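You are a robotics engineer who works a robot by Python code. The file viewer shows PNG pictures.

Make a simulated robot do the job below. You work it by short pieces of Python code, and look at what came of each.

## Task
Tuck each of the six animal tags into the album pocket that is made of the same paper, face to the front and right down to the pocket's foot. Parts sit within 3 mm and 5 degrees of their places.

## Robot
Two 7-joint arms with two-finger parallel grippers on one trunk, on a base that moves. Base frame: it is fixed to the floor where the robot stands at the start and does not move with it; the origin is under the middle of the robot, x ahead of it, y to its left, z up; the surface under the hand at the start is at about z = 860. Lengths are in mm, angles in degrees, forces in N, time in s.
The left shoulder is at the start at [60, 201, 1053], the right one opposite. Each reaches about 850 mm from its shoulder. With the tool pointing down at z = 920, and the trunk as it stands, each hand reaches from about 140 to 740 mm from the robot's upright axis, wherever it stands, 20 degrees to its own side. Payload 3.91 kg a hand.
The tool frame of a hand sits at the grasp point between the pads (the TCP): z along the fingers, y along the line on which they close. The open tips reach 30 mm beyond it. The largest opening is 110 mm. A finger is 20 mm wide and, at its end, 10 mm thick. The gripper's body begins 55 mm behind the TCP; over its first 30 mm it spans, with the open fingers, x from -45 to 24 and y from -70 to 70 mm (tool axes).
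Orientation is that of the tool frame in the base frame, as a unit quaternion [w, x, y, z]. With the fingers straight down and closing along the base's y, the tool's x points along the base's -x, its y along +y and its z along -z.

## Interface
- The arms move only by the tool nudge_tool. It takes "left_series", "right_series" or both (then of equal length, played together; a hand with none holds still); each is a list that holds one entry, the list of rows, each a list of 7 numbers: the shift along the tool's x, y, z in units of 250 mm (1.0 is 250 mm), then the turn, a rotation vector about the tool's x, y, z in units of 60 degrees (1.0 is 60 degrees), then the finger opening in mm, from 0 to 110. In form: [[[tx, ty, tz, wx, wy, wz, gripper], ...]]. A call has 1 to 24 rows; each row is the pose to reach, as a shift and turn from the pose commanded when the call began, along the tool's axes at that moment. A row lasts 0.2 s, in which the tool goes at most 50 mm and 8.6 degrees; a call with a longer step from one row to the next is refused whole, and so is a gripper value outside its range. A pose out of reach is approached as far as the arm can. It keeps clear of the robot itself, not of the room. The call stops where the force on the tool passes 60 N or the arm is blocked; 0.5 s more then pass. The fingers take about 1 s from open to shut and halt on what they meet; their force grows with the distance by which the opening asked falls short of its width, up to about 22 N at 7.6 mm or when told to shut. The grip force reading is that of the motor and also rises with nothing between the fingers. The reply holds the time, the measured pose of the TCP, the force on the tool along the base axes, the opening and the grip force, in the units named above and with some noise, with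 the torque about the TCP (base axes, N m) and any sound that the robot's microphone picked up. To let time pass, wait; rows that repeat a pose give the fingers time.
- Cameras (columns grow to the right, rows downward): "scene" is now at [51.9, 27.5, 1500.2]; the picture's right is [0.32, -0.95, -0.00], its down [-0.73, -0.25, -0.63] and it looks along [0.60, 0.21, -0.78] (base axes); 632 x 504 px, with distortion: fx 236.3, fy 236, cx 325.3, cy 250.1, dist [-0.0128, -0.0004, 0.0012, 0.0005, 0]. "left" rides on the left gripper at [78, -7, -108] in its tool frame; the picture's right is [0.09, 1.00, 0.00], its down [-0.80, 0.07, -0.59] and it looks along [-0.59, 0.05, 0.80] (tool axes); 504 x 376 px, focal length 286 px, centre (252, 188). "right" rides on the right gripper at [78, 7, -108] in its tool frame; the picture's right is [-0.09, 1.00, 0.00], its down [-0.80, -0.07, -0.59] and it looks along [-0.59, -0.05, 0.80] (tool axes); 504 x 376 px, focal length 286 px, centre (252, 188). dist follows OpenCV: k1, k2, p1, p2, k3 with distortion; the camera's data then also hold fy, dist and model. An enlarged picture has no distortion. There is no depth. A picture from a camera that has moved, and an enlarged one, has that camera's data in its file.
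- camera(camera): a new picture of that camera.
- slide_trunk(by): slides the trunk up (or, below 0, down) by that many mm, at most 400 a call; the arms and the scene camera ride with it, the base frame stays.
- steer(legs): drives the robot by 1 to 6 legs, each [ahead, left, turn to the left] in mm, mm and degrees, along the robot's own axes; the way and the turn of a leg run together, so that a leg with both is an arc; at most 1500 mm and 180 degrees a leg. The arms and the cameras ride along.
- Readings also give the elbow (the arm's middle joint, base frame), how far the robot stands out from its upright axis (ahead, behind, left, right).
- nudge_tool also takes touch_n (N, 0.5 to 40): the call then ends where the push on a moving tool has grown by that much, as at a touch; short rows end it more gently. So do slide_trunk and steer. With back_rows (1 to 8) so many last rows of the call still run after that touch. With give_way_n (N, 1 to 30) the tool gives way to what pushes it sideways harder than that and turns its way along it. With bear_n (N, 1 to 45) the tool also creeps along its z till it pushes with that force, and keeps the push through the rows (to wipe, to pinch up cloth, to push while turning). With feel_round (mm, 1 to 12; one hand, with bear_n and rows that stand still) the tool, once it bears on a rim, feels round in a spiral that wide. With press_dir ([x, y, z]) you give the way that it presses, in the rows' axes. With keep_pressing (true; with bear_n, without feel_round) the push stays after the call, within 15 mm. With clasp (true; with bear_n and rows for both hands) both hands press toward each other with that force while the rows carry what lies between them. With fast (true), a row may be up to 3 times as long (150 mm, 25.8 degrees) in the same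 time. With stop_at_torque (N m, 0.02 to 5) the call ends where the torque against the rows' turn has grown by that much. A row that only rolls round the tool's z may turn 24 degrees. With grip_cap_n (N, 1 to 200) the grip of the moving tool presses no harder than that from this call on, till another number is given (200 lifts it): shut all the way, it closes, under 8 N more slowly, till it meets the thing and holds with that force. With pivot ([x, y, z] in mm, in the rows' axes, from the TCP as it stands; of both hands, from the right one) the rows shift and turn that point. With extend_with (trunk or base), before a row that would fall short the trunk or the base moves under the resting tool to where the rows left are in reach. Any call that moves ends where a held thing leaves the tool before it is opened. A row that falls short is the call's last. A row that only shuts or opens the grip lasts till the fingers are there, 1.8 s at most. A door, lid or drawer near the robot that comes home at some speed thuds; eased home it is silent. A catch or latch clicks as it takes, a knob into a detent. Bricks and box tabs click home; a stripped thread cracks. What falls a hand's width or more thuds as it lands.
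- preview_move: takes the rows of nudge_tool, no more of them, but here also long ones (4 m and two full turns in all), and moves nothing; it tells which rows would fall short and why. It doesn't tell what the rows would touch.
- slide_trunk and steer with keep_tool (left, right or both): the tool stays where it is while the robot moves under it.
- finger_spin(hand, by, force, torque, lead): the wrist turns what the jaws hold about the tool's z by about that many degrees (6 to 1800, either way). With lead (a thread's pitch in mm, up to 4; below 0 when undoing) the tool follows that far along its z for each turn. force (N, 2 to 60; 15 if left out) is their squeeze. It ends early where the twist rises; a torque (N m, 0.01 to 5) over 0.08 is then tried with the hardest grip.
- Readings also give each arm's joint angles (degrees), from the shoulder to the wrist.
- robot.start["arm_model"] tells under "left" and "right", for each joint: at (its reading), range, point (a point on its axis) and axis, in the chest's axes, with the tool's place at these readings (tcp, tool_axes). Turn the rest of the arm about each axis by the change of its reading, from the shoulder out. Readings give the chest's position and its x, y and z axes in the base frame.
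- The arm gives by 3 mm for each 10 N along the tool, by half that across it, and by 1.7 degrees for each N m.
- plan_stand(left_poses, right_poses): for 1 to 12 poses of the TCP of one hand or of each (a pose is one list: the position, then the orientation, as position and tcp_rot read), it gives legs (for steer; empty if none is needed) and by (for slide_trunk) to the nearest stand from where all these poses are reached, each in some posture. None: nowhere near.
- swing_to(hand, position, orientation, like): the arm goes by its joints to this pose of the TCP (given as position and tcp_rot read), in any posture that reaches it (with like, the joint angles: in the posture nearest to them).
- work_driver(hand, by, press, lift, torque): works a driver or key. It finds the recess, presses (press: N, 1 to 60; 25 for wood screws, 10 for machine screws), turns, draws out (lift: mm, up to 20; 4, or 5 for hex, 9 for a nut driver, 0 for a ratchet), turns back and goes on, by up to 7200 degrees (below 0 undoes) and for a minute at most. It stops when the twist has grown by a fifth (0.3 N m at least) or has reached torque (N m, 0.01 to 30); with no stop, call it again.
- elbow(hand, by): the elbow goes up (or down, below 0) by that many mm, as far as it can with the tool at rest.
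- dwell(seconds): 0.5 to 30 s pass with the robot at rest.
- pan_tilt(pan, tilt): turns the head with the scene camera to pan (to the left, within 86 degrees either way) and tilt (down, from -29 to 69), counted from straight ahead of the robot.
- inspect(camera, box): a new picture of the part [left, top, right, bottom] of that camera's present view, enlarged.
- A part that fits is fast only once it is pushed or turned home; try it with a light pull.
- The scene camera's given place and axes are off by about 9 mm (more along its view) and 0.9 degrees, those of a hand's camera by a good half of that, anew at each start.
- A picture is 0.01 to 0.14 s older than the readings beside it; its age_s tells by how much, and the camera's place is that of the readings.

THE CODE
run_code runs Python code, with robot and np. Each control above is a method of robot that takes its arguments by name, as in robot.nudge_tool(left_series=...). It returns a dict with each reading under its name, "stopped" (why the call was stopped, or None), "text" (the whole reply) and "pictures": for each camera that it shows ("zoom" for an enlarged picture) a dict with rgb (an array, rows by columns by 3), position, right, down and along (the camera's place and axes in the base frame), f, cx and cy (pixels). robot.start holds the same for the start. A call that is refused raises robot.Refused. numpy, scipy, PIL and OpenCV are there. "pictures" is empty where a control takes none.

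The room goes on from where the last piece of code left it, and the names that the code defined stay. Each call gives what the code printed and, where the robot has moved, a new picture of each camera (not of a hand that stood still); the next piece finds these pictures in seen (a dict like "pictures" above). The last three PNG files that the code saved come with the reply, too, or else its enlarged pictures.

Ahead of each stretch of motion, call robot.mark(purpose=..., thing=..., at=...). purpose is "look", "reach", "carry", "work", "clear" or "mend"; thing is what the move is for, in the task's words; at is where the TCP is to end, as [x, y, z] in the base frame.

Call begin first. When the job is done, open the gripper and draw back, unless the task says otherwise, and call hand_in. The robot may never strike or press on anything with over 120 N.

Request:
begin()

```text
The code runs in /workdir/runs/start0.
clock: 0.0
left_position: [353.9, 130.7, 1242.8]
left_tcp_rot: [-0.001, 0.0, 1.0, 0.0]
left_ft_force: [-0.3, 0.5, 0.1]
left_torque: [-0.01, -0.01, 0.05]
left_width: 110.1
left_finger_force: 0.0
left_joint angles: [-35.5, 7.3, -1.0, 80.5, -16.8, 103.3, 32.2]
left_elbow: [97.7, 296.4, 1377.7]
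right_position: [424.9, -131.6, 1223.1]
right_tcp_rot: [-0.002, 0.001, 1.0, 0.0]
right_ft_force: [-0.5, 0.2, 0.7]
right_torque: [0.01, 0.0, -0.01]
right_width: 110.1
right_finger_force: 0.0
right_joint angles: [-44.8, 18.3, -23.7, 71.4, -11.5, 99.1, 20.6]
right_elbow: [134.1, -243.5, 1382.3]
trunk travel left (down, up): [-497.0, 93.0]
robot x, y, heading: [2.6, 1.3, -0.0]
stands out: [474.0, 287.0, 371.0, 311.0]
chest position: [0.9, 0.2, 1054.1]
chest axes: [[1.0, 0.0, -0.0014], [0.0, 1.0, -0.0001], [0.0014, 0.0001, 1.0]]
head pan, tilt: [18.9, 50.7]
at 0 s; pictures: scene, right, left
```

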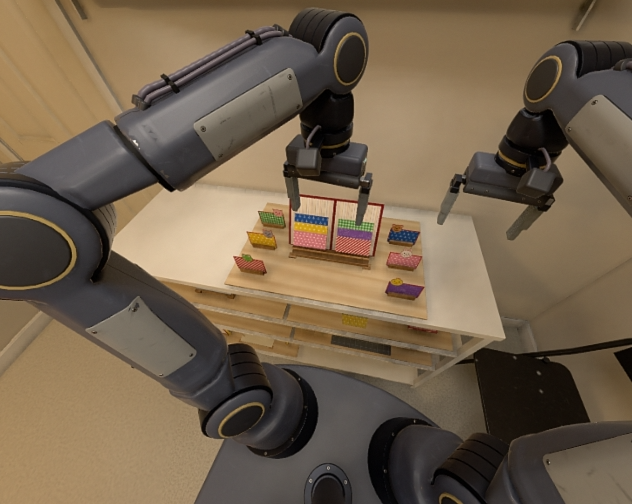

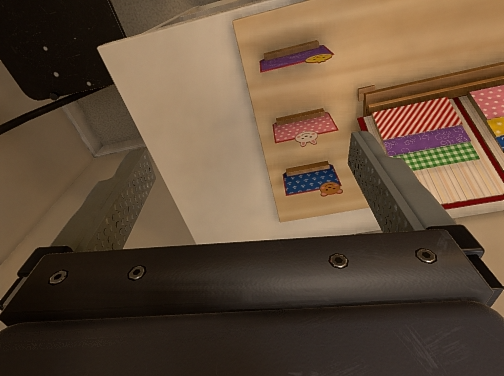

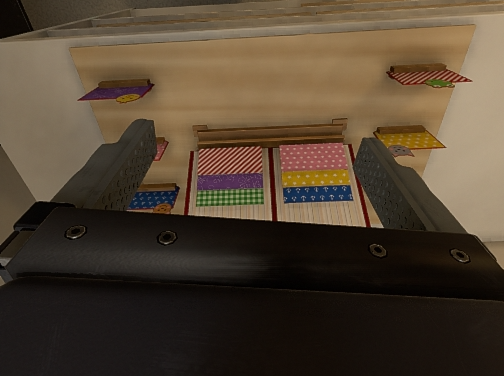

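```python
import numpy as np, cv2
from PIL import Image
print(robot.start.keys())
print(robot.start['arm_model'])
for k,p in robot.start['pictures'].items():
    print(k,{a:(b if a!='rgb' else b.shape) for a,b in p.items()})
r=robot.inspect(camera='scene',box=[215,180,445,330])
z=r['pictures']['zoom']; print({a:(b if a!='rgb' else b.shape) for a,b in z.items()}); print(r['text'])
r=robot.inspect(camera='scene',box=[280,185,390,280])
```

```text
dict_keys(['stopped', 'text', 'clock', 'left_position', 'left_tcp_rot', 'left_ft_force', 'left_torque', 'left_width', 'left_finger_force', 'left_joint angles', 'left_elbow', 'right_position', 'right_tcp_rot', 'right_ft_force', 'right_torque', 'right_width', 'right_finger_force', 'right_joint angles', 'right_elbow', 'trunk travel left (down, up)', 'robot x, y, heading', 'stands out', 'chest position', 'chest axes', 'head pan, tilt', 'pictures', 'arm_model'])
{'left': {'at': [-35.49, 7.35, -1.01, 80.46, -16.76, 103.29, 32.18], 'range': [[-129.0, 129.0], [-84.0, 118.0], [-147.0, 147.0], [2.0, 152.0], [-164.0, 164.0], [-115.0, 115.0], [-172.0, 172.0]], 'point': [[58.8, 146.1, -150.9], [58.6, 201.3, 0.3], [69.0, 228.7, 97.4], [93.3, 292.6, 323.9], [175.5, 240.9, 347.0], [350.2, 130.9, 396.0], [350.3, 130.9, 326.0]], 'axis': [[-0.0013, 0.3428, 0.9394], [0.5809, 0.7649, -0.2783], [-0.1028, -0.2703, -0.9573], [0.5665, 0.7751, -0.2797], [-0.8233, 0.5184, -0.2311], [0.5326, 0.8464, 0.0009], [-0.0016, -0.0001, 1.0]], 'slides': [False, False, False, False, False, False, False], 'tcp': [350.5, 130.9, 191.0], 'tool_axes': [[-1.0, 0.0, -0.0016], [0.0, 1.0, 0.0001], [0.0016, 0.0001, -1.0]]}, 'right': {'at': [-44.8, 18.29, -23.7, 71.43, -11.48, 99.11, 20.6], 'range': [[-129.0, 129.0], [-84.0, 118.0], [-147.0, 147.0], [2.0, 152.0], [-164.0, 164.0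], [-115.0, 115.0], [-172.0, 172.0]], 'point': [[58.8, -146.3, -150.9], [58.6, -201.5, 0.3], [81.0, -213.5, 98.4], [133.4, -241.4, 327.5], [225.7, -206.7, 343.4], [421.7, -133.0, 377.4], [421.8, -133.0, 307.4]], 'axis': [[0.0013, 0.343, -0.9393], [-0.7049, 0.6666, 0.2425], [0.2214, -0.118, 0.968], [-0.3746, 0.9062, 0.1961], [0.924, 0.3473, 0.1599], [-0.3518, 0.9361, -0.0003], [0.0016, 0.0003, -1.0]], 'slides': [False, False, False, False, False, False, False], 'tcp': [422.0, -133.0, 172.4], 'tool_axes': [[-1.0, 0.0, -0.0016], [0.0, 1.0, 0.0003], [0.0016, 0.0003, -1.0]]}}
scene {'position': array([  51.9,   27.5, 1500.2]), 'right': array([ 3.245e-01, -9.459e-01, -3.000e-04]), 'down': array([-0.7332, -0.2513, -0.6318]), 'along': array([ 0.5976,  0.2052, -0.7751]), 'f': 236.3, 'cx': 325.3, 'cy': 250.1, 'fy': 236.0, 'dist': array([-0.0128, -0.0004,  0.0012,  0.0005,  0.    ]), 'model': 'radial', 'age_s': 0.069, 'rgb': (504, 632, 3)}
right {'position': array([ 347.4, -124.6, 1332.6]), 'right': array([ 0.0892,  0.996 , -0.0014]), 'down': array([ 0.8007, -0.0709,  0.5948]), 'along': array([ 0.5923, -0.0541, -0.8039]), 'f': 286.0, 'cx': 252.0, 'cy': 188.0, 'age_s': 0.08, 'rgb': (376, 504, 3)}
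left {'position': array([ 275.5,  125.9, 1350.5]), 'right': array([-8.790e-02,  9.961e-01,  9.000e-04]), 'down': array([0.8014, 0.0702, 0.5941]), 'along': array([ 0.5917,  0.0529, -0.8045]), 'f': 286.0, 'cx': 252.0, 'cy': 188.0, 'age_s': 0.087, 'rgb': (376, 504, 3)}
{'position': array([  51.9,   27.5, 1500.2]), 'right': array([ 3.245e-01, -9.459e-01, -3.000e-04]), 'down': array([-0.7332, -0.2513, -0.6318]), 'along': array([ 0.5976,  0.2052, -0.7751]), 'f': 646.0, 'cx': 303.2, 'cy': 238.9, 'age_s': 0.069, 'rgb': (504, 632, 3)}
2.73 times; it has an f, cx and cy of its own
at 0 s; pictures: 002_zoom.png, 003_zoom.png
```

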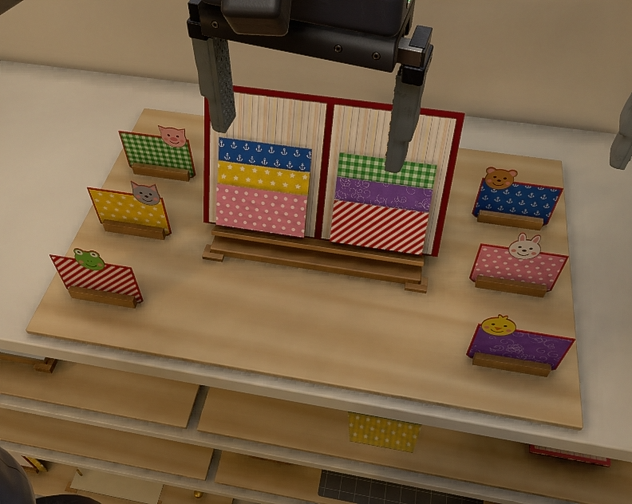

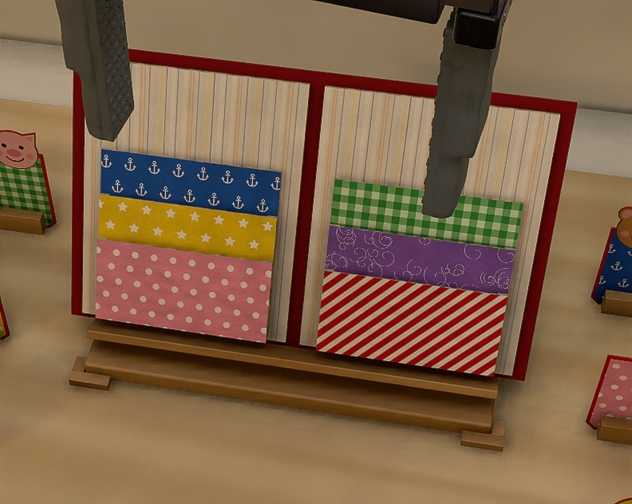

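```python
Z={}
def zoom(name,cam,box,save=True):
    r=robot.inspect(camera=cam,box=box); z=r['pictures']['zoom']; Z[name]=z
    if save: Image.fromarray(z['rgb']).save(name+'.png')
    print(name,z['rgb'].shape,z['f'],z['cx'],z['cy'])
    return z
zoom('sL','scene',[222,195,312,285]);zoom('sR','scene',[362,215,452,305]);zoom('lA','left',[170,100,380,240])
```

```text
sL (504, 632, 3) 1317.1 642.1 309.3
sR (504, 632, 3) 1317.1 -140.7 197.2
lA (376, 504, 3) 686.4 196.8 231.2
at 0 s; pictures: sL.png, sR.png, lA.png
```

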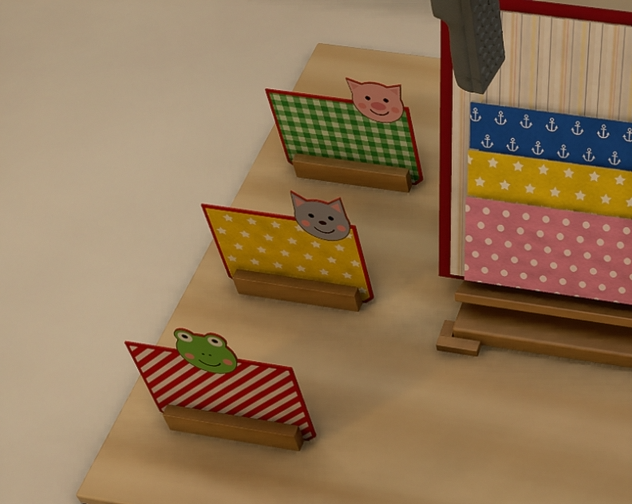

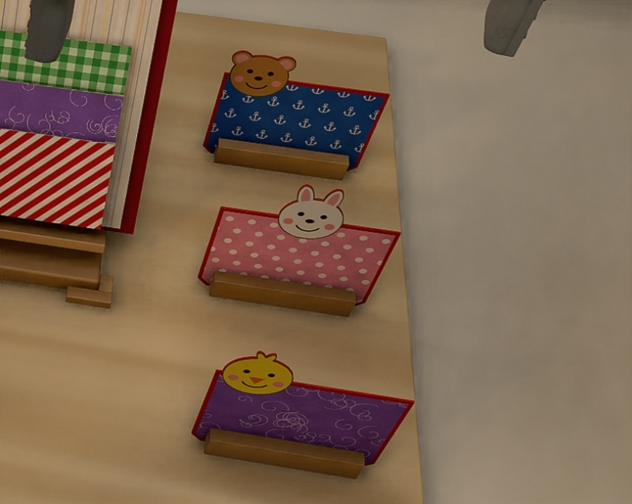

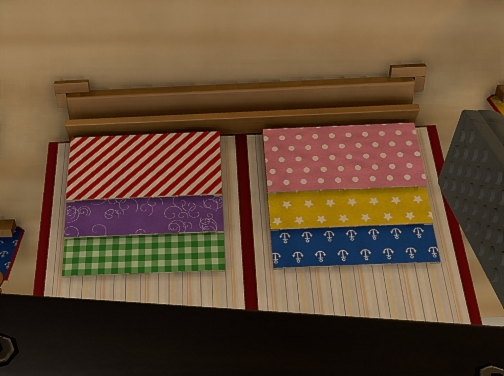

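```python
zoom('rT','right',[240,30,360,120]);zoom('rT2','right',[240,105,372,205]);zoom('rA','right',[350,60,504,220])
```

```text
rT (376, 504, 3) 1194.8 51.5 660.1
rT2 (376, 504, 3) 1075.3 49.0 312.1
rA (376, 504, 3) 672.1 -88.2 300.8
at 0 s; pictures: rT.png, rT2.png, rA.png
```

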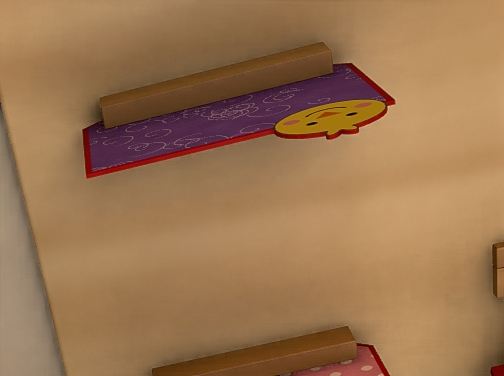

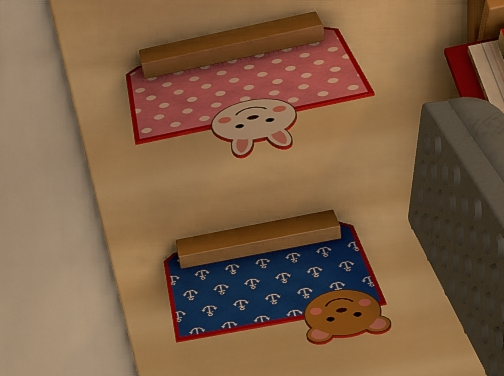

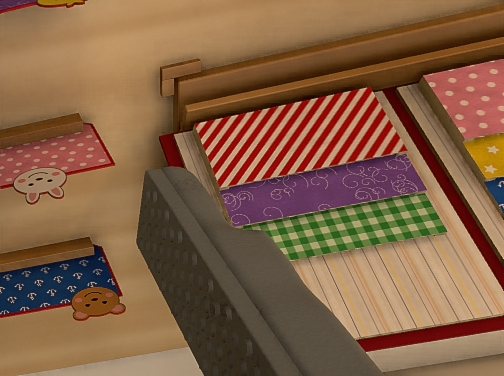

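```python
zoom('lT','left',[365,50,485,170]);zoom('lT2','left',[70,60,170,130]);zoom('lA2','left',[180,115,290,215])
```

```text
lT (376, 504, 3) 896.1 -285.6 432.4
lT2 (376, 504, 3) 1441.3 917.3 656.7
lA2 (376, 504, 3) 1075.3 315.9 274.5
at 0 s; pictures: lT.png, lT2.png, lA2.png
```

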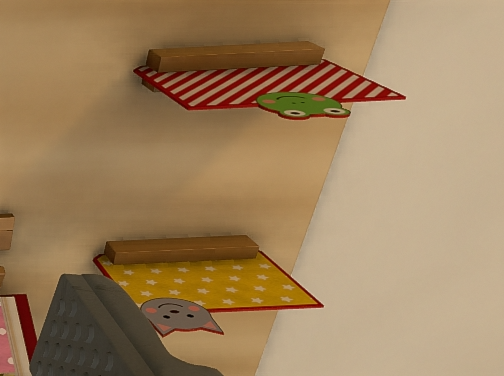

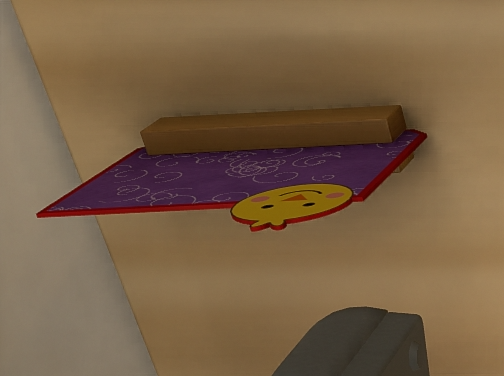

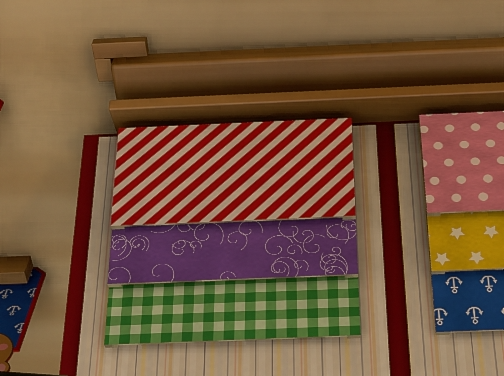

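```python
zoom('sA','scene',[280,185,390,280],False); zoom('s0','scene',[215,180,445,330],False)
def ray(p,uv):
    d=p['right']*(uv[0]-p['cx'])/p['f']+p['down']*(uv[1]-p['cy'])/p.get('fy',p['f'])+p['along']
    return np.array(p['position'],float),d/np.linalg.norm(d)
def proj(p,X):
    d=np.asarray(X,float)-p['position']; z=d@p['along']
    return np.stack([p['cx']+p['f']*(d@p['right'])/z,p['cy']+p.get('fy',p['f'])*(d@p['down'])/z],-1)
def tri(obs):
    A=np.zeros((3,3));b=np.zeros(3);R=[]
    for n,uv in obs:
        o,d=ray(Z[n] if isinstance(n,str) else n,uv);M=np.eye(3)-np.outer(d,d);A+=M;b+=M@o;R.append((o,M))
    X=np.linalg.solve(A,b)
    return X,[round(float(np.linalg.norm(M@(X-o))),1) for o,M in R]
np.set_printoptions(precision=2,suppress=True,linewidth=160)
P={
'pur_TR':[('sR',(414,401)),('rT',(86,178)),('lT2',(37,215))],
'pur_TL':[('sR',(217,370)),('rT',(396,102))],
'pink_TR':[('sR',(401,232)),('rT2',(135,144))],
'pink_TL':[('sR',(220,207)),('rT2',(374,95))],
'blue_TR':[('sR',(390,94)),('rT2',(176,341))],
'red_TL':[('sL',(125,342)),('lT',(406,97))],
'red_TR':[('sL',(293,367)),('lT',(189,109))],
'yel_TL':[('sL',(201,204)),('lT',(324,306))],
'Pred_BL':[('sA',(317,350)),('lA2',(351,118)),('rA',(371,87))],
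'Pred_BR':[('sA',(494,376)),('lA2',(119,128)),('rA',(195,124))],
'Pred_TL':[('sA',(324,270)),('lA2',(355,216)),('rA',(405,152))],
'Pred_TR':[('sA',(509,295)),('lA2',(111,226)),('rA',(220,189))],
'Ppur_TL':[('sA',(329,225)),('lA2',(358,274)),('rA',(427,190))],
'Ppur_TR':[('sA',(516,249)),('lA2',(107,284))],
'Pgrn_TL':[('sA',(335,179)),('lA2',(360,335)),('rA',(447,233))],
'Pgrn_TR':[('sA',(523,202)),('lA2',(104,345))],
'Ppink_BR':[('sA',(266,343)),('lA2',(419,114)),('rA',(423,76))],
'Ppink_TR':[('sA',(272,263)),('lA2',(426,213)),('rA',(465,140))],
'Pyel_TR':[('sA',(277,217)),('lA2',(430,272)),('rA',(485,181))],
'Pblu_TR':[('sA',(282,171)),('lA2',(434,332))],
'Ppink_BL':[('sA',(95,318)),('lA',(414,123))],
'Ppink_TL':[('sA',(96,239)),('lA',(427,185))],
'Pyel_TL':[('sA',(99,195)),('lA',(433,223))],
'Pblu_TL':[('sA',(102,149)),('lA',(440,262))],
}
for k,v in P.items(): print(k,*tri(v))
```

```text
sA (504, 632, 3) 1250.6 264.5 346.0
s0 (504, 632, 3) 646.0 303.2 238.9
pur_TR [ 450.57 -122.16  932.14] [4.4, 1.6, 5.6]
pur_TL [435.96 -27.94 940.81] [0.3, 0.3]
pink_TR [ 556.29 -108.04  938.37] [0.6, 0.6]
pink_TL [543.14 -12.8  937.45] [0.2, 0.2]
blue_TR [660.07 -93.6  938.26] [0.2, 0.2]
red_TL [357.6  415.98 969.11] [4.4, 4.4]
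red_TR [371.09 328.39 968.1 ] [5.2, 5.2]
yel_TL [449.46 423.38 977.73] [4.0, 4.0]
Pred_BL [520.93 159.75 896.61] [5.6, 6.3, 1.2]
Pred_BR [537.67  50.48 894.12] [5.0, 5.7, 0.9]
Pred_TL [546.68 164.03 941.58] [4.8, 5.6, 1.2]
Pred_TR [561.98  53.62 942.23] [4.7, 5.4, 1.4]
Ppur_TL [559.79 166.06 967.54] [4.7, 5.3, 1.2]
Ppur_TR [576.67  55.4  965.54] [4.5, 4.5]
Pgrn_TL [575.04 168.03 991.47] [4.6, 5.1, 1.9]
Pgrn_TR [593.59  57.61 987.56] [4.0, 4.0]
Ppink_BR [516.62 191.65 895.83] [5.5, 6.5, 1.4]
Ppink_TR [539.98 195.21 944.64] [4.8, 5.6, 1.4]
Pyel_TR [555.76 197.49 968.21] [4.8, 5.6, 1.6]
Pblu_TR [562.52 197.18 999.45] [5.0, 5.0]
Ppink_BL [482.97 289.44 925.1 ] [5.3, 5.3]
Ppink_TL [500.16 289.84 976.87] [4.8, 4.8]
Pyel_TL [ 512.77  290.77 1000.71] [4.9, 4.9]
Pblu_TL [ 518.76  287.99 1031.84] [4.9, 4.9]
at 0 s; pictures: 013_zoom.png, 014_zoom.png
```

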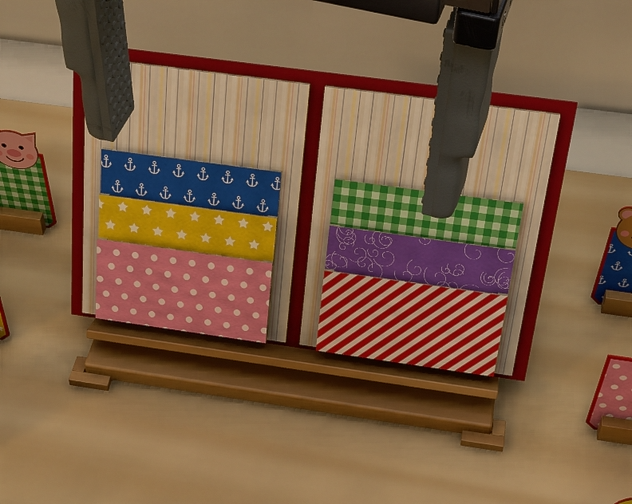

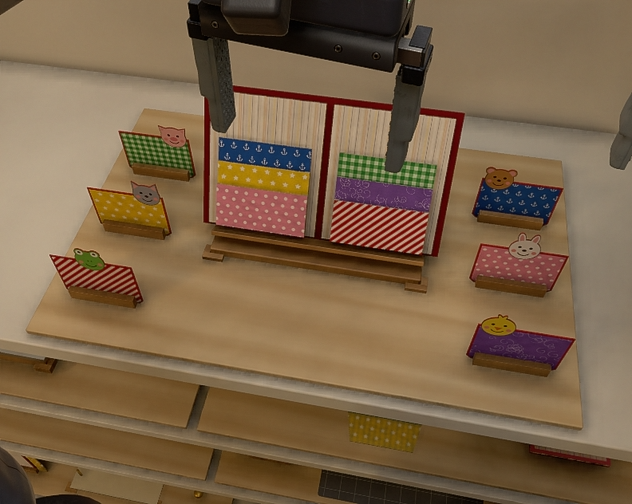

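```python
def zoom2(name,cam,box,s=2):
    z=zoom(name,cam,box,False)
    Image.fromarray(z['rgb']).resize((z['rgb'].shape[1]*s,z['rgb'].shape[0]*s),Image.BICUBIC).save(name+'.png')
    return z
zoom2('rA2','right',[352,98,436,161]);zoom2('rA3','right',[420,85,504,148]);zoom2('rA4','right',[420,135,504,215])
```

```text
rA2 (376, 504, 3) 1706.8 -595.5 537.1
rA3 (376, 504, 3) 1706.8 -1000.0 614.7
rA4 (376, 504, 3) 1344.1 -680.4 249.1
at 0 s; pictures: rA2.png, rA3.png, rA4.png
```

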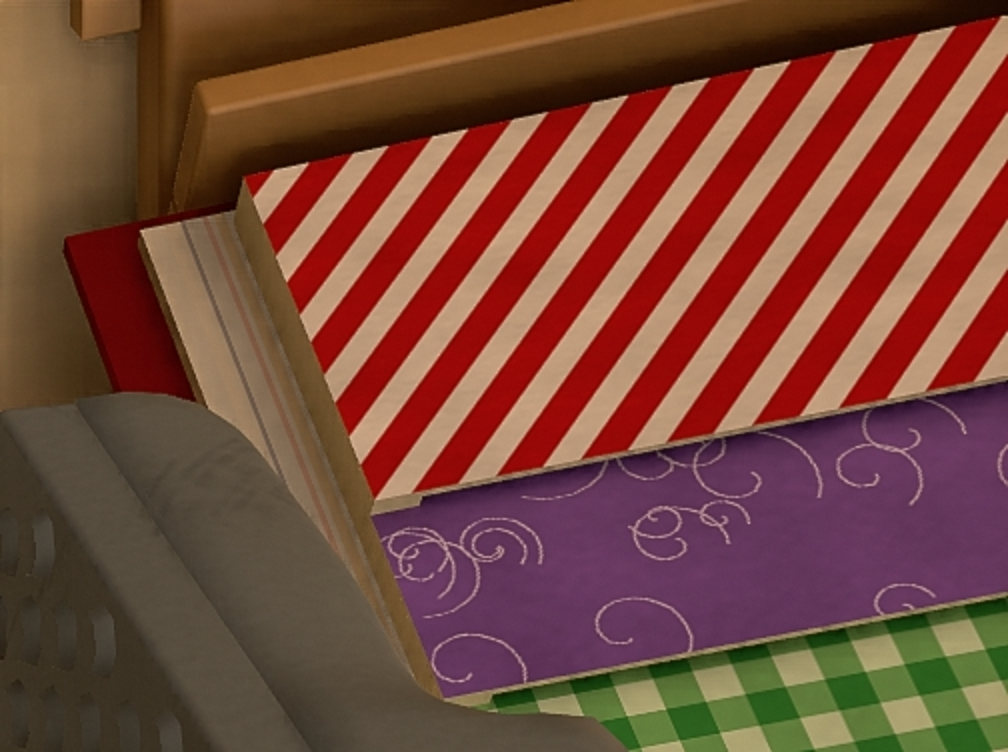

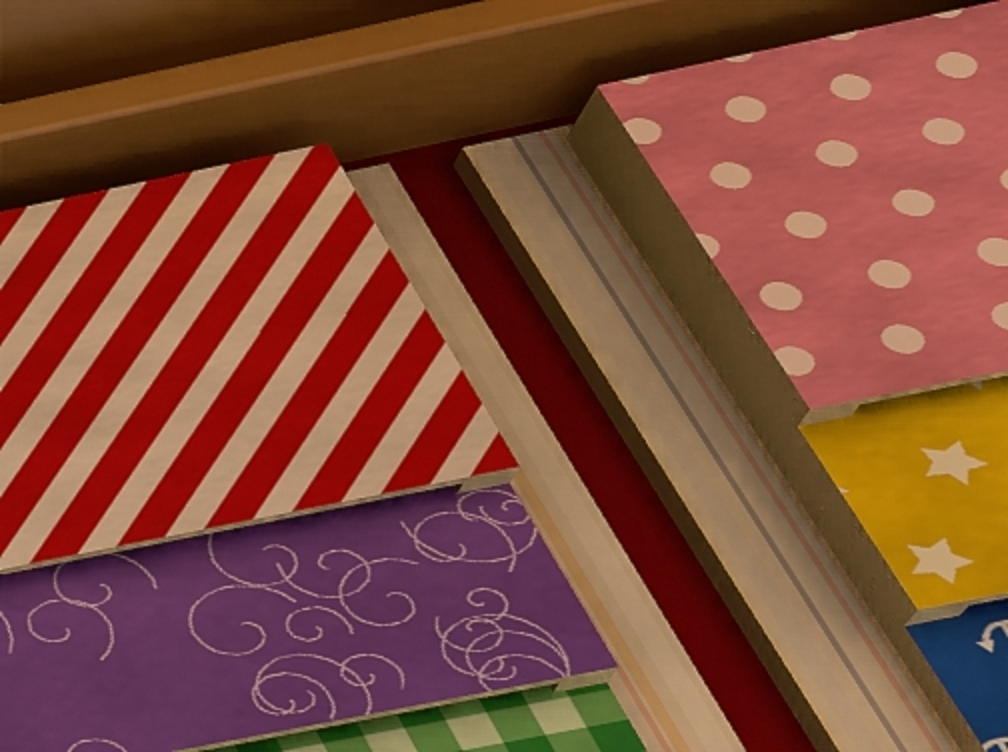

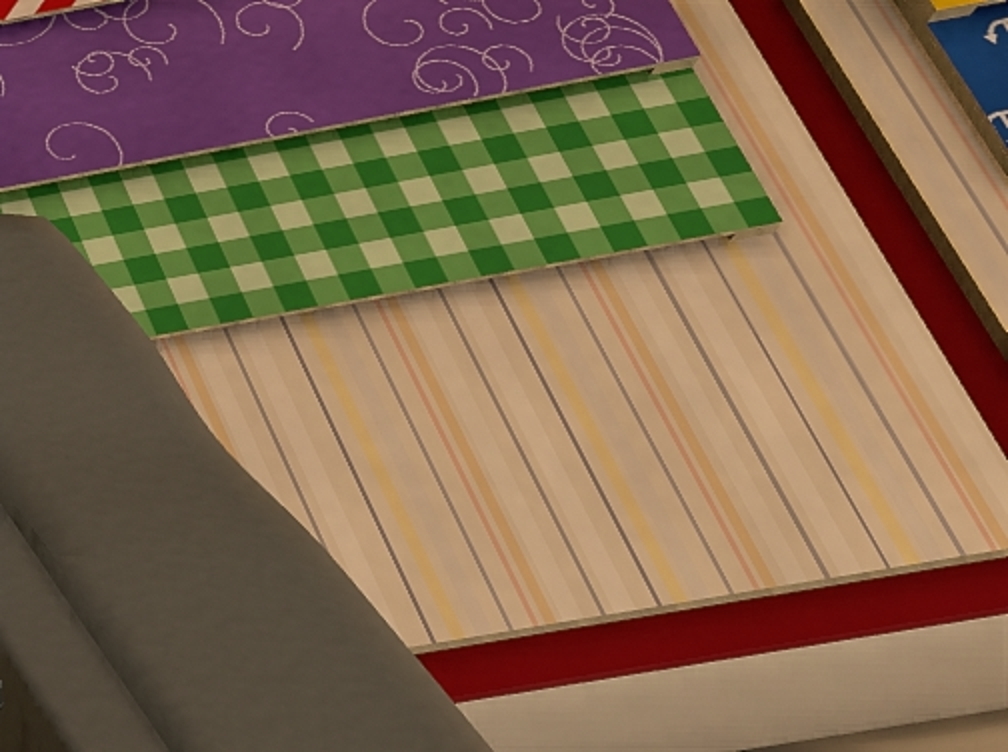

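```python
import time,os,glob
def mosaic(name,cam,box,s=6):
    W,H=(632,504) if cam=='scene' else (504,376)
    f0,cx0,cy0=(236.3,325.3,250.1) if cam=='scene' else (286.,252.,188.)
    tw,th=W/s,H/s
    F=f0*s; CX=(cx0-box[0])*s; CY=(cy0-box[1])*s
    ow,oh=int((box[2]-box[0])*s),int((box[3]-box[1])*s)
    acc=np.zeros((oh,ow,3),np.float32);wt=np.zeros((oh,ow),np.float32)
    nx=max(1,int(np.ceil((box[2]-box[0]-tw)/(tw*0.9)))+1);ny=max(1,int(np.ceil((box[3]-box[1]-th)/(th*0.9)))+1)
    ps=[]
    for x in np.linspace(box[0],max(box[0],box[2]-tw),nx):
        for y in np.linspace(box[1],max(box[1],box[3]-th),ny):
            b=[int(round(x)),int(round(y)),min(W,int(round(x+tw))),min(H,int(round(y+th)))]
            z=robot.inspect(camera=cam,box=b)['pictures']['zoom'];ps.append(z)
            k=F/z['f'];M=np.array([[k,0,CX-k*z['cx']],[0,k,CY-k*z['cy']]])
            h,w=z['rgb'].shape[:2]
            wm=np.minimum.outer(np.minimum(np.arange(h),np.arange(h)[::-1]),np.minimum(np.arange(w),np.arange(w)[::-1])).astype(np.float32)+0.01
            ww=cv2.warpAffine(wm,M,(ow,oh))
            acc+=cv2.warpAffine(z['rgb'].astype(np.float32),M,(ow,oh),flags=cv2.INTER_CUBIC,borderMode=cv2.BORDER_REPLICATE)*ww[...,None];wt+=ww
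    im=np.clip(acc/np.maximum(wt,1e-6)[...,None],0,255).astype(np.uint8)
    p={k:np.mean([q[k] for q in ps],0) for k in ['position','right','down','along']}
    p.update(rgb=im,f=F,cx=CX,cy=CY,cam=cam,spread=np.std([q['position'] for q in ps],0))
    Z[name]=p
    return p
def show(name,box=None,s=1,out=None,pts=None,rot=0,grid=0):
    im=Z[name]['rgb'] if isinstance(name,str) else name
    if box is None: box=[0,0,im.shape[1],im.shape[0]]
    box=[int(b) for b in box]
    M=np.array([[s,0,-box[0]*s],[0,s,-box[1]*s]],float)
    if s<1: im=cv2.GaussianBlur(im,(0,0),0.4/s)
    c=cv2.warpAffine(im,M,(int((box[2]-box[0])*s),int((box[3]-box[1])*s)),flags=cv2.INTER_CUBIC)
    if pts is not None:
        for q in np.reshape(pts,(-1,2)):
            cv2.circle(c,(int(round((q[0]-box[0])*s*16)),int(round((q[1]-box[1])*s*16))),40,(0,255,255),1,cv2.LINE_AA,4)
    if rot: c=np.ascontiguousarray(np.rot90(c,rot))
    Image.fromarray(c).save((out or name)+'.png')
t=time.time()
mosaic('S0','scene',[215,165,445,325]);mosaic('R0','right',[225,0,504,230]);mosaic('L0','left',[60,15,490,235])
print(time.time()-t,[Z[k]['spread'] for k in ['S0','R0','L0']])
r=robot.camera(camera='left');print(r['text'],r.keys())
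show('S0');show('R0',s=.75);show('L0',s=.6)
```

```text
27.984965801239014 [array([0., 0., 0.]), array([0., 0., 0.]), array([0., 0., 0.])]
taken dict_keys(['stopped', 'text', 'taken', 'pictures'])
at 0 s; pictures: S0.png, R0.png, L0.png
```

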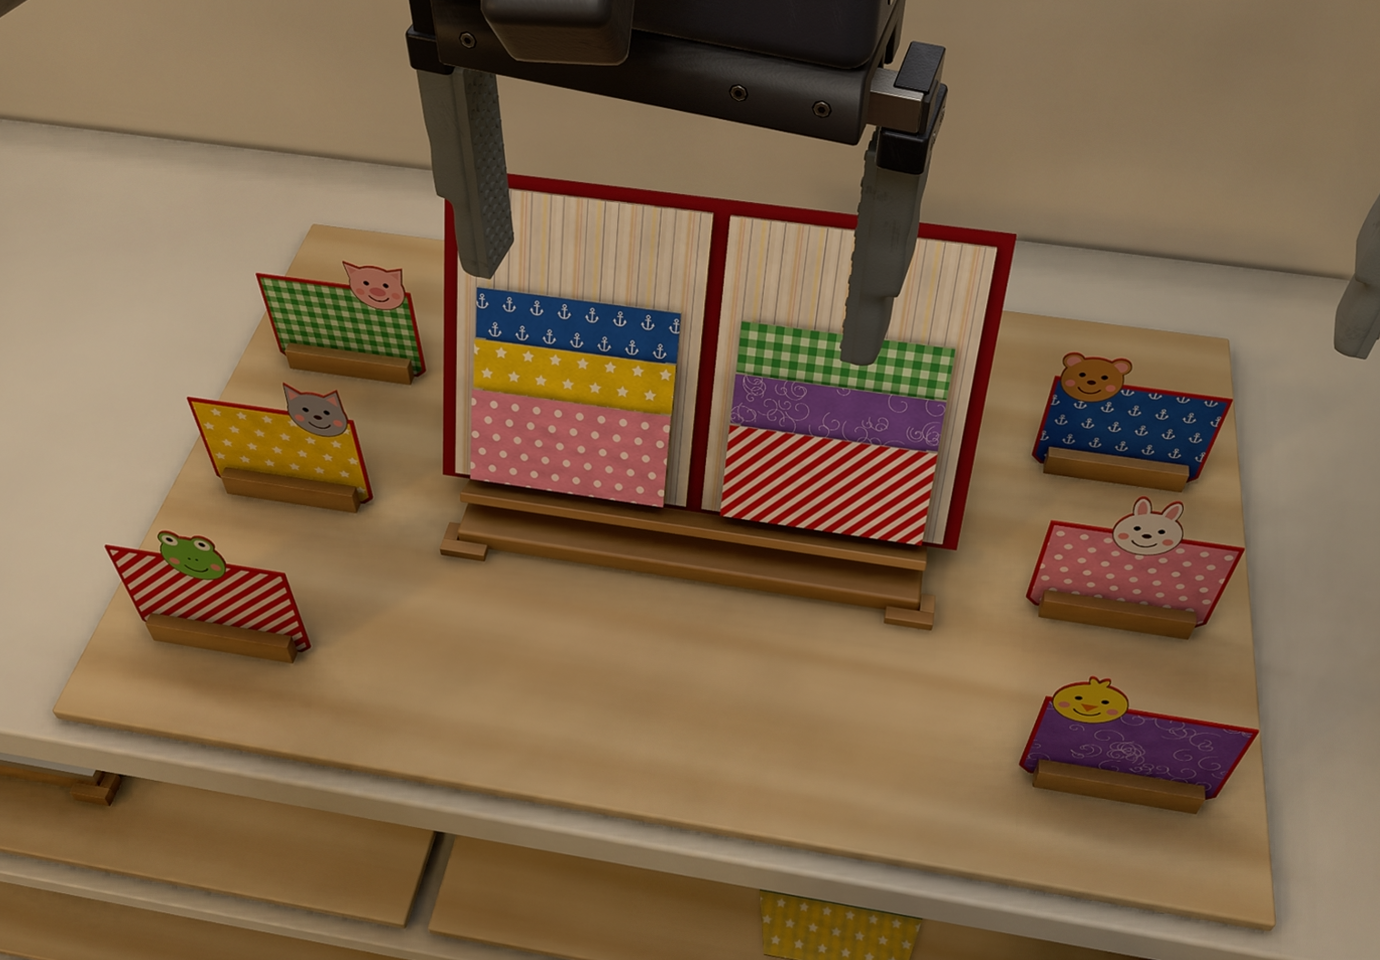

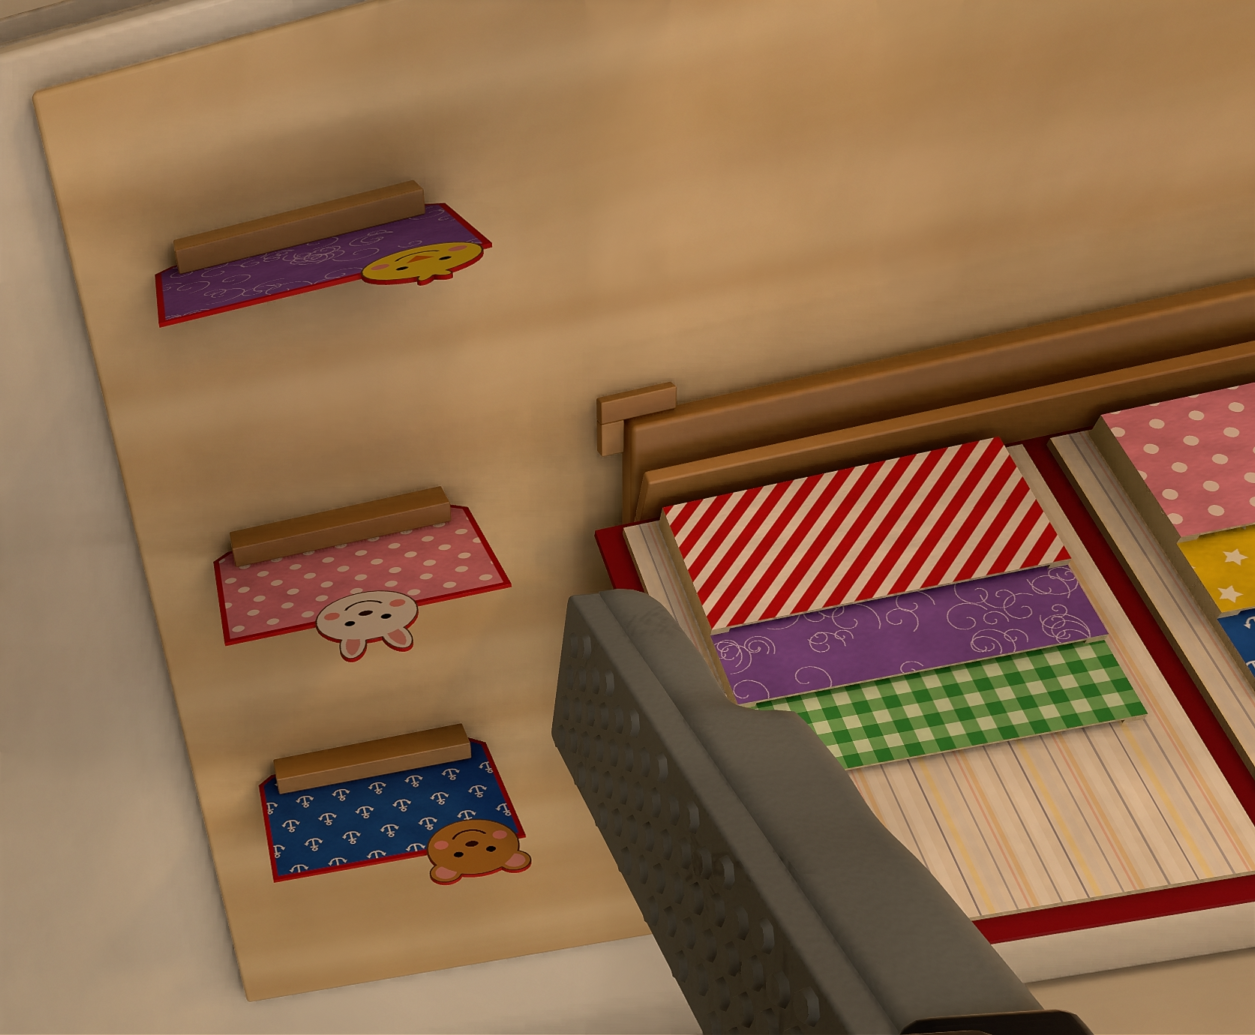

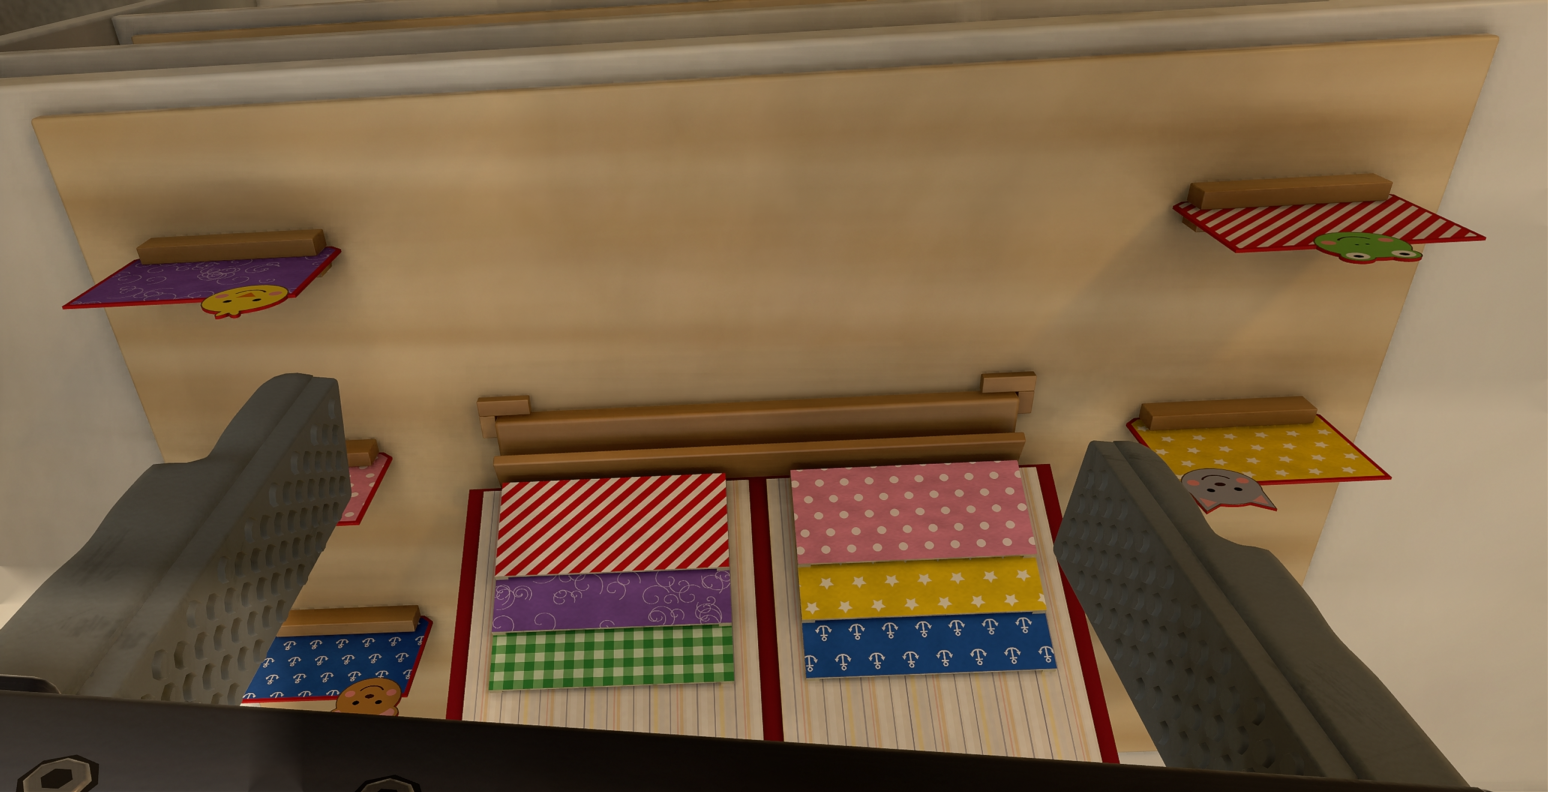

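```python
from scipy.spatial.transform import Rotation as Rot
from scipy.optimize import least_squares
OB={}
OB['S0']={'b_FL':(54,712),'b_FR':(1275,923),'b_BL':(313,224),'b_BR':(1228,338),
'grn_TL':(256,273),'grn_TR':(412,293),'yel_TL':(187,397),'yel_TR':(353,420),'red_TL':(105,545),'red_TR':(286,572),
'blu_TR':(1232,398),'blu_TL':(1056,375),'pnk_TL':(1052,520),'pnk_TR':(1245,547),'pur_TL':(1047,697),'pur_TR':(1259,729),
'pur_CL':(1019,766),'pnk_CL':(1026,596),'blu_CL':(1032,455),'yel_CR':(373,498),'red_CR':(311,646),'grn_CR':(426,372),
'Ppnk_BL':(470,479),'Ppnk_BR':(663,506),'Ppnk_TL':(471,390),'Ppnk_TR':(671,416),'Pyel_TL':(474,339),'Pyel_TR':(676,364),'Pblu_TL':(477,288),'Pblu_TR':(681,313),
'Pred_BL':(720,515),'Pred_BR':(922,545),'Pred_TL':(729,425),'Pred_TR':(938,452),'Ppur_TL':(735,374),'Ppur_TR':(946,401),'Pgrn_TL':(741,321),'Pgrn_TR':(954,347),
'cov_BL':(442,474),'cov_BR':(957,549),'cov_TR':(1016,235),'pgR_TR':(996,247),'pgR_TL':(730,216),'pgL_TR':(713,213),'pgR_BR':(944,545),'pgR_BL':(701,509),'pgL_BR':(686,507),'pgL_BL':(455,473),
'ft_L':(441,543),'ft_R':(934,615)}
OB['R0']={k:(v[0]/.75,v[1]/.75) for k,v in {'b_FR':(33,96),'b_BR':(248,1000),'pur_TR':(159,324),'pur_TL':(492,244),'pnk_TR':(224,643),'pnk_TL':(511,585),'blu_TR':(274,880),'blu_TL':(526,835),
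'pur_CL':(445,203),'pur_CR':(155,275),'pnk_CL':(468,507),'pnk_CR':(214,561),'blu_CL':(486,741),'blu_CR':(260,785),
'Pred_BR':(664,508),'Pred_BL':(1000,436),'Pred_TR':(713,630),'Pred_TL':(1072,558),'Ppur_TR':(738,703),'Ppur_TL':(1109,634),'Pgrn_TL':(1147,713),'Ppnk_BR':(1102,415),'Ppnk_TR':(1182,537),'Pyel_TR':(1222,612),
'cov_BR':(596,531),'pgR_BR':(624,528),'pgR_BL':(1023,445),'pgL_BR':(1051,438),'ft_R':(601,405)}.items()}
OB['L0']={k:(v[0]/.6,v[1]/.6) for k,v in {'b_FR':(32,121),'b_FL':(1498,37),'pur_TR':(63,306),'pur_TL':(296,295),'pur_CL':(340,249),'red_TL':(1486,237),'red_TR':(1237,250),'red_CR':(1173,207),'yel_TL':(1391,477),'yel_CR':(1127,424),'pnk_TL':(359,523),'pnk_CL':(391,456),'blu_CL':(432,621),'blu_TL':(409,698),
'Pred_BR':(502,482),'Pred_BL':(725,473),'Pred_TR':(495,576),'Pred_TL':(730,567),'Ppur_TR':(491,632),'Ppur_TL':(732,623),'Pgrn_TR':(488,689),'Pgrn_TL':(735,680),
'Ppnk_BR':(790,470),'Ppnk_BL':(1018,461),'Ppnk_TR':(798,564),'Ppnk_TL':(1038,555),'Pyel_TR':(802,620),'Pyel_TL':(1047,611),'Pblu_TR':(806,678),'Pblu_TL':(1057,668),
'cov_BR':(470,490),'cov_BL':(1050,464),'pgR_BR':(483,490),'pgR_BL':(749,479),'pgL_BR':(766,478),'pgL_BL':(1036,466),'ft_R':(478,402),'ft_L':(1036,376)}.items()}
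TAGS=['grn','yel','red','blu','pnk','pur']
PK={'pnk':(1,0),'yel':(1,1),'blu':(1,2),'red':(-1,0),'pur':(-1,1),'grn':(-1,2)}
def Rz(a): return Rot.from_euler('z',a,degrees=True).as_matrix()
def Ry(a): return Rot.from_euler('y',a,degrees=True).as_matrix()
def Rx(a): return Rot.from_euler('x',a,degrees=True).as_matrix()
M0=dict(bx=540,by=170,bz=865,byaw=8.3,bw=320,bd=170,ax=530,ay=175,az=890,ayaw=8.3,tilt=25,pw=55,po=71,h1=54,pitch=29,lay=4,W=96,H=66,tz=938,ch=6,cw=143,cd=3,cH=180,pgo=136,pgi=4,pgH=172,pgb=0,cb=0)
for t,xy in zip(TAGS,[(580,420),(480,400),(380,385),(653,-46),(550,-60),(443,-75)]): M0.update({t+'x':xy[0],t+'y':xy[1],t+'yaw':8.3,t+'lean':0})
for c in 'SLR':
    for i in range(6): M0[c+str(i)]=0.
for k,v in {'ft_L':(470,290,870),'ft_R':(505,45,870)}.items():
    for i in range(3): M0[k+str(i)]=v[i]
def albumT(m): return np.array([m['ax'],m['ay'],m['az']]),Rz(m['ayaw'])@Ry(m['tilt'])  # local: x into page, y left, z up the page
def tagT(m,t): return np.array([m[t+'x'],m[t+'y'],m['tz']]),Rz(m[t+'yaw'])@Ry(m[t+'lean']) # origin: top edge middle (front face)
def point(m,k):
    a,b=k.split('_');sy=1 if b[-1]=='L' else -1
    if a=='ft': return np.array([m[k+str(i)] for i in range(3)])
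    if a=='b': return np.array([m['bx'],m['by'],m['bz']])+Rz(m['byaw'])@[m['bd']*(1 if b[0]=='B' else -1),sy*m['bw'],0]
    if a in TAGS:
        o,R=tagT(m,a);return o+R@[0,sy*m['W']/2,0 if b[0]=='T' else -(m['H']-m['ch'])]
    o,R=albumT(m)
    if a=='cov': return o+R@[m['cd'],sy*m['cw'],m['cb'] if b[0]=='B' else m['cH']]
    if a[:2]=='pg':
        s=1 if a[2]=='L' else -1
        return o+R@[0,s*(m['pgo'] if s==sy else m['pgi']),m['pgb'] if b[0]=='B' else m['pgH']]
    s,i=PK[a[1:]]
    return o+R@[-(3-i)*m['lay'],s*m['po']+sy*m['pw'],0 if b[0]=='B' else m['h1']+i*m['pitch']]
def corr(p,m):
    c=p['cam'][0].upper();e=np.array([m[c+str(i)] for i in range(6)])
    R=np.stack([p['right'],p['down'],p['along']],1);R2=R@Rot.from_rotvec(np.radians(e[3:])).as_matrix()
    q=dict(p);q.update(position=p['position']+R@e[:3],right=R2[:,0],down=R2[:,1],along=R2[:,2]);return q
def fit(m0,resf,keys=None,loss='soft_l1'):
    keys=keys or list(m0)
    def f(x):
        m=dict(m0);m.update(zip(keys,x));return resf(m)
    s=least_squares(f,[m0[k] for k in keys],loss=loss,x_scale='jac');m=dict(m0);m.update(zip(keys,s.x))
    sd=dict(zip(keys,np.sqrt(np.diag(np.linalg.pinv(s.jac.T@s.jac)))));return m,sd,s
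def res0(m):
    r=[]
    for n,o in OB.items():
        p=corr(Z[n],m);r+=list(((proj(p,[point(m,k) for k in o])-np.array(list(o.values())))/1.2).ravel())
    for c,(a,b) in {'S':(7,.6),'L':(3.5,.35),'R':(3.5,.35)}.items(): r+=[m[c+str(i)]/(a if i<3 else b) for i in range(6)]
    r+=[m[t+'lean']/2 for t in TAGS]+[(m['ch']-6)/.1]
    return np.array(r)
M,sd,s=fit(M0,res0)
print(np.sqrt(np.mean(s.fun**2)),np.abs(s.fun).max())
print(', '.join(f'{k}={M[k]:.2f}±{sd[k]:.2f}' for k in M))
```

```text
0.7763932260412281 6.919653970305812
bx=549.24±6.52, by=181.62±5.07, bz=859.33±10.21, byaw=8.03±0.24, bw=312.56±6.50, bd=201.46±4.24, ax=524.40±5.94, ay=178.27±4.93, az=891.91±9.51, ayaw=8.00±0.25, tilt=25.26±0.25, pw=55.61±1.15, po=71.69±1.48, h1=54.54±1.16, pitch=27.99±0.59, lay=3.08±0.14, W=96.86±2.01, H=71.92±1.47, tz=933.63±8.69, ch=6.00±0.10, cw=147.39±3.05, cd=3.66±0.72, cH=170.72±3.61, pgo=139.04±2.88, pgi=4.41±0.18, pgH=164.39±3.45, pgb=-2.43±0.33, cb=-6.11±0.54, grnx=584.98±7.25, grny=426.03±9.61, grnyaw=8.31±0.91, grnlean=0.66±1.14, yelx=480.79±5.46, yely=411.88±9.26, yelyaw=8.61±0.62, yellean=0.89±0.85, redx=375.13±4.10, redy=396.99±8.92, redyaw=8.09±0.34, redlean=-0.34±0.40, blux=652.19±8.25, bluy=-43.35±3.27, bluyaw=7.98±0.39, blulean=1.14±0.55, pnkx=547.05±6.29, pnky=-58.44±3.17, pnkyaw=7.93±0.32, pnklean=0.91±0.38, purx=440.30±4.55, pury=-73.35±3.16, puryaw=8.01±0.28, purlean=-0.74±0.27, S0=-3.31±3.93, S1=0.80±3.81, S2=-10.83±6.41, S3=-0.23±0.16, S4=-0.27±0.18, S5=0.21±0.19, L0=-2.32±3.93, L1=3.32±3.48, L2=1.99±2.77, L3=0.23±0.17, L4=-0.12±0.16, L5=-0.16±0.20, R0=1.20±3.52, R1=-2.84±3.62, R2=-0.33±2.81, R3=0.11±0.16, R4=0.05±0.17, R5=-0.02±0.20, ft_L0=461.22±5.25, ft_L1=305.94±7.32, ft_L2=880.00±10.30, ft_R0=505.99±5.62, ft_R1=34.69±3.14, ft_R2=865.92±10.07
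at 0 s; pictures: none, as the robot has not moved
```

```python
def q2R(q): return Rot.from_quat([q[1],q[2],q[3],q[0]]).as_matrix()
def R2q(R):
    q=Rot.from_matrix(R).as_quat();return [float(q[3]),float(q[0]),float(q[1]),float(q[2])]
def onplane(p,uv,o,n):
    c,d=ray(p,uv);return c+d*((o-c)@n)/(d@n)
def rectify(p,o,ex,ey,xr,yr,s=6):
    xs=np.arange(xr[0],xr[1],1/s);ys=np.arange(yr[0],yr[1],1/s)
    X=o+xs[None,:,None]*ex+ys[:,None,None]*ey
    uv=proj(p,X).astype(np.float32);return cv2.remap(p['rgb'],uv[...,0],uv[...,1],cv2.INTER_CUBIC)
def gridon(im,xr,yr,s,st=10):
    im=im.copy()
    for x in range(int(np.ceil(xr[0]/st))*st,int(xr[1]),st):
        for y in range(int(np.ceil(yr[0]/st))*st,int(yr[1]),st):
            cv2.circle(im,(int((x-xr[0])*s),int((y-yr[0])*s)),2 if x==0 or y==0 else 1,(0,255,255),-1)
    return im
ims=[]
for t in TAGS:
    o,R=tagT(M,t);ims.append(gridon(rectify(corr(Z['S0'],M),o,-R[:,1],-R[:,2],(-60,60),(-35,85),4),(-60,60),(-35,85),4))
Image.fromarray(np.vstack([np.hstack(ims[:3]),np.hstack(ims[3:])])).save('tags.png')
zoom2('base','scene',[180,270,520,504])
o,R=albumT(M)
def toolR(Rt,side,inc=0):
    # Rt: tag frame (x back, y left, z up); side=+1: camera (tool x) to the left; inc>0: wrist leans to the left
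    z=-Rt[:,2];x=side*Rt[:,1];y=np.cross(z,x)
    return Rot.from_rotvec(-np.radians(inc)*Rt[:,0]).as_matrix()@np.stack([x,y,z],1)
def P7(p,R): return [float(v) for v in p]+R2q(R)
for inc in [0,20,35]:
    RL=toolR(R,-1,inc);RR=toolR(R,1,-inc)
    L=[P7(o+R@[-2,-97,203]-30*RL[:,2],RL)];Rr=[P7(o+R@[-2,97,203]-30*RR[:,2],RR)]
    print(inc,RL[:,2],robot.plan_stand(left_poses=L)['text']);print(robot.plan_stand(left_poses=L,right_poses=Rr)['text'])
```

```text
base (504, 632, 3) 430.0 269.9 1.6
0 [-0.42 -0.06 -0.9 ] legs: [[75.0, -150.0, 0.0], [0.0, 0.0, -60.0]]
by: 0.0
legs: None
by: None
20 [-0.35 -0.39 -0.85] legs: [[0.0, 75.0, 0.0], [0.0, 0.0, -60.0]]
by: 0.0
legs: None
by: None
35 [-0.27 -0.62 -0.74] legs: [[0.0, 150.0, 0.0], [0.0, 0.0, -60.0]]
by: 0.0
legs: None
by: None
at 0 s; pictures: scene, tags.png, base.png
```

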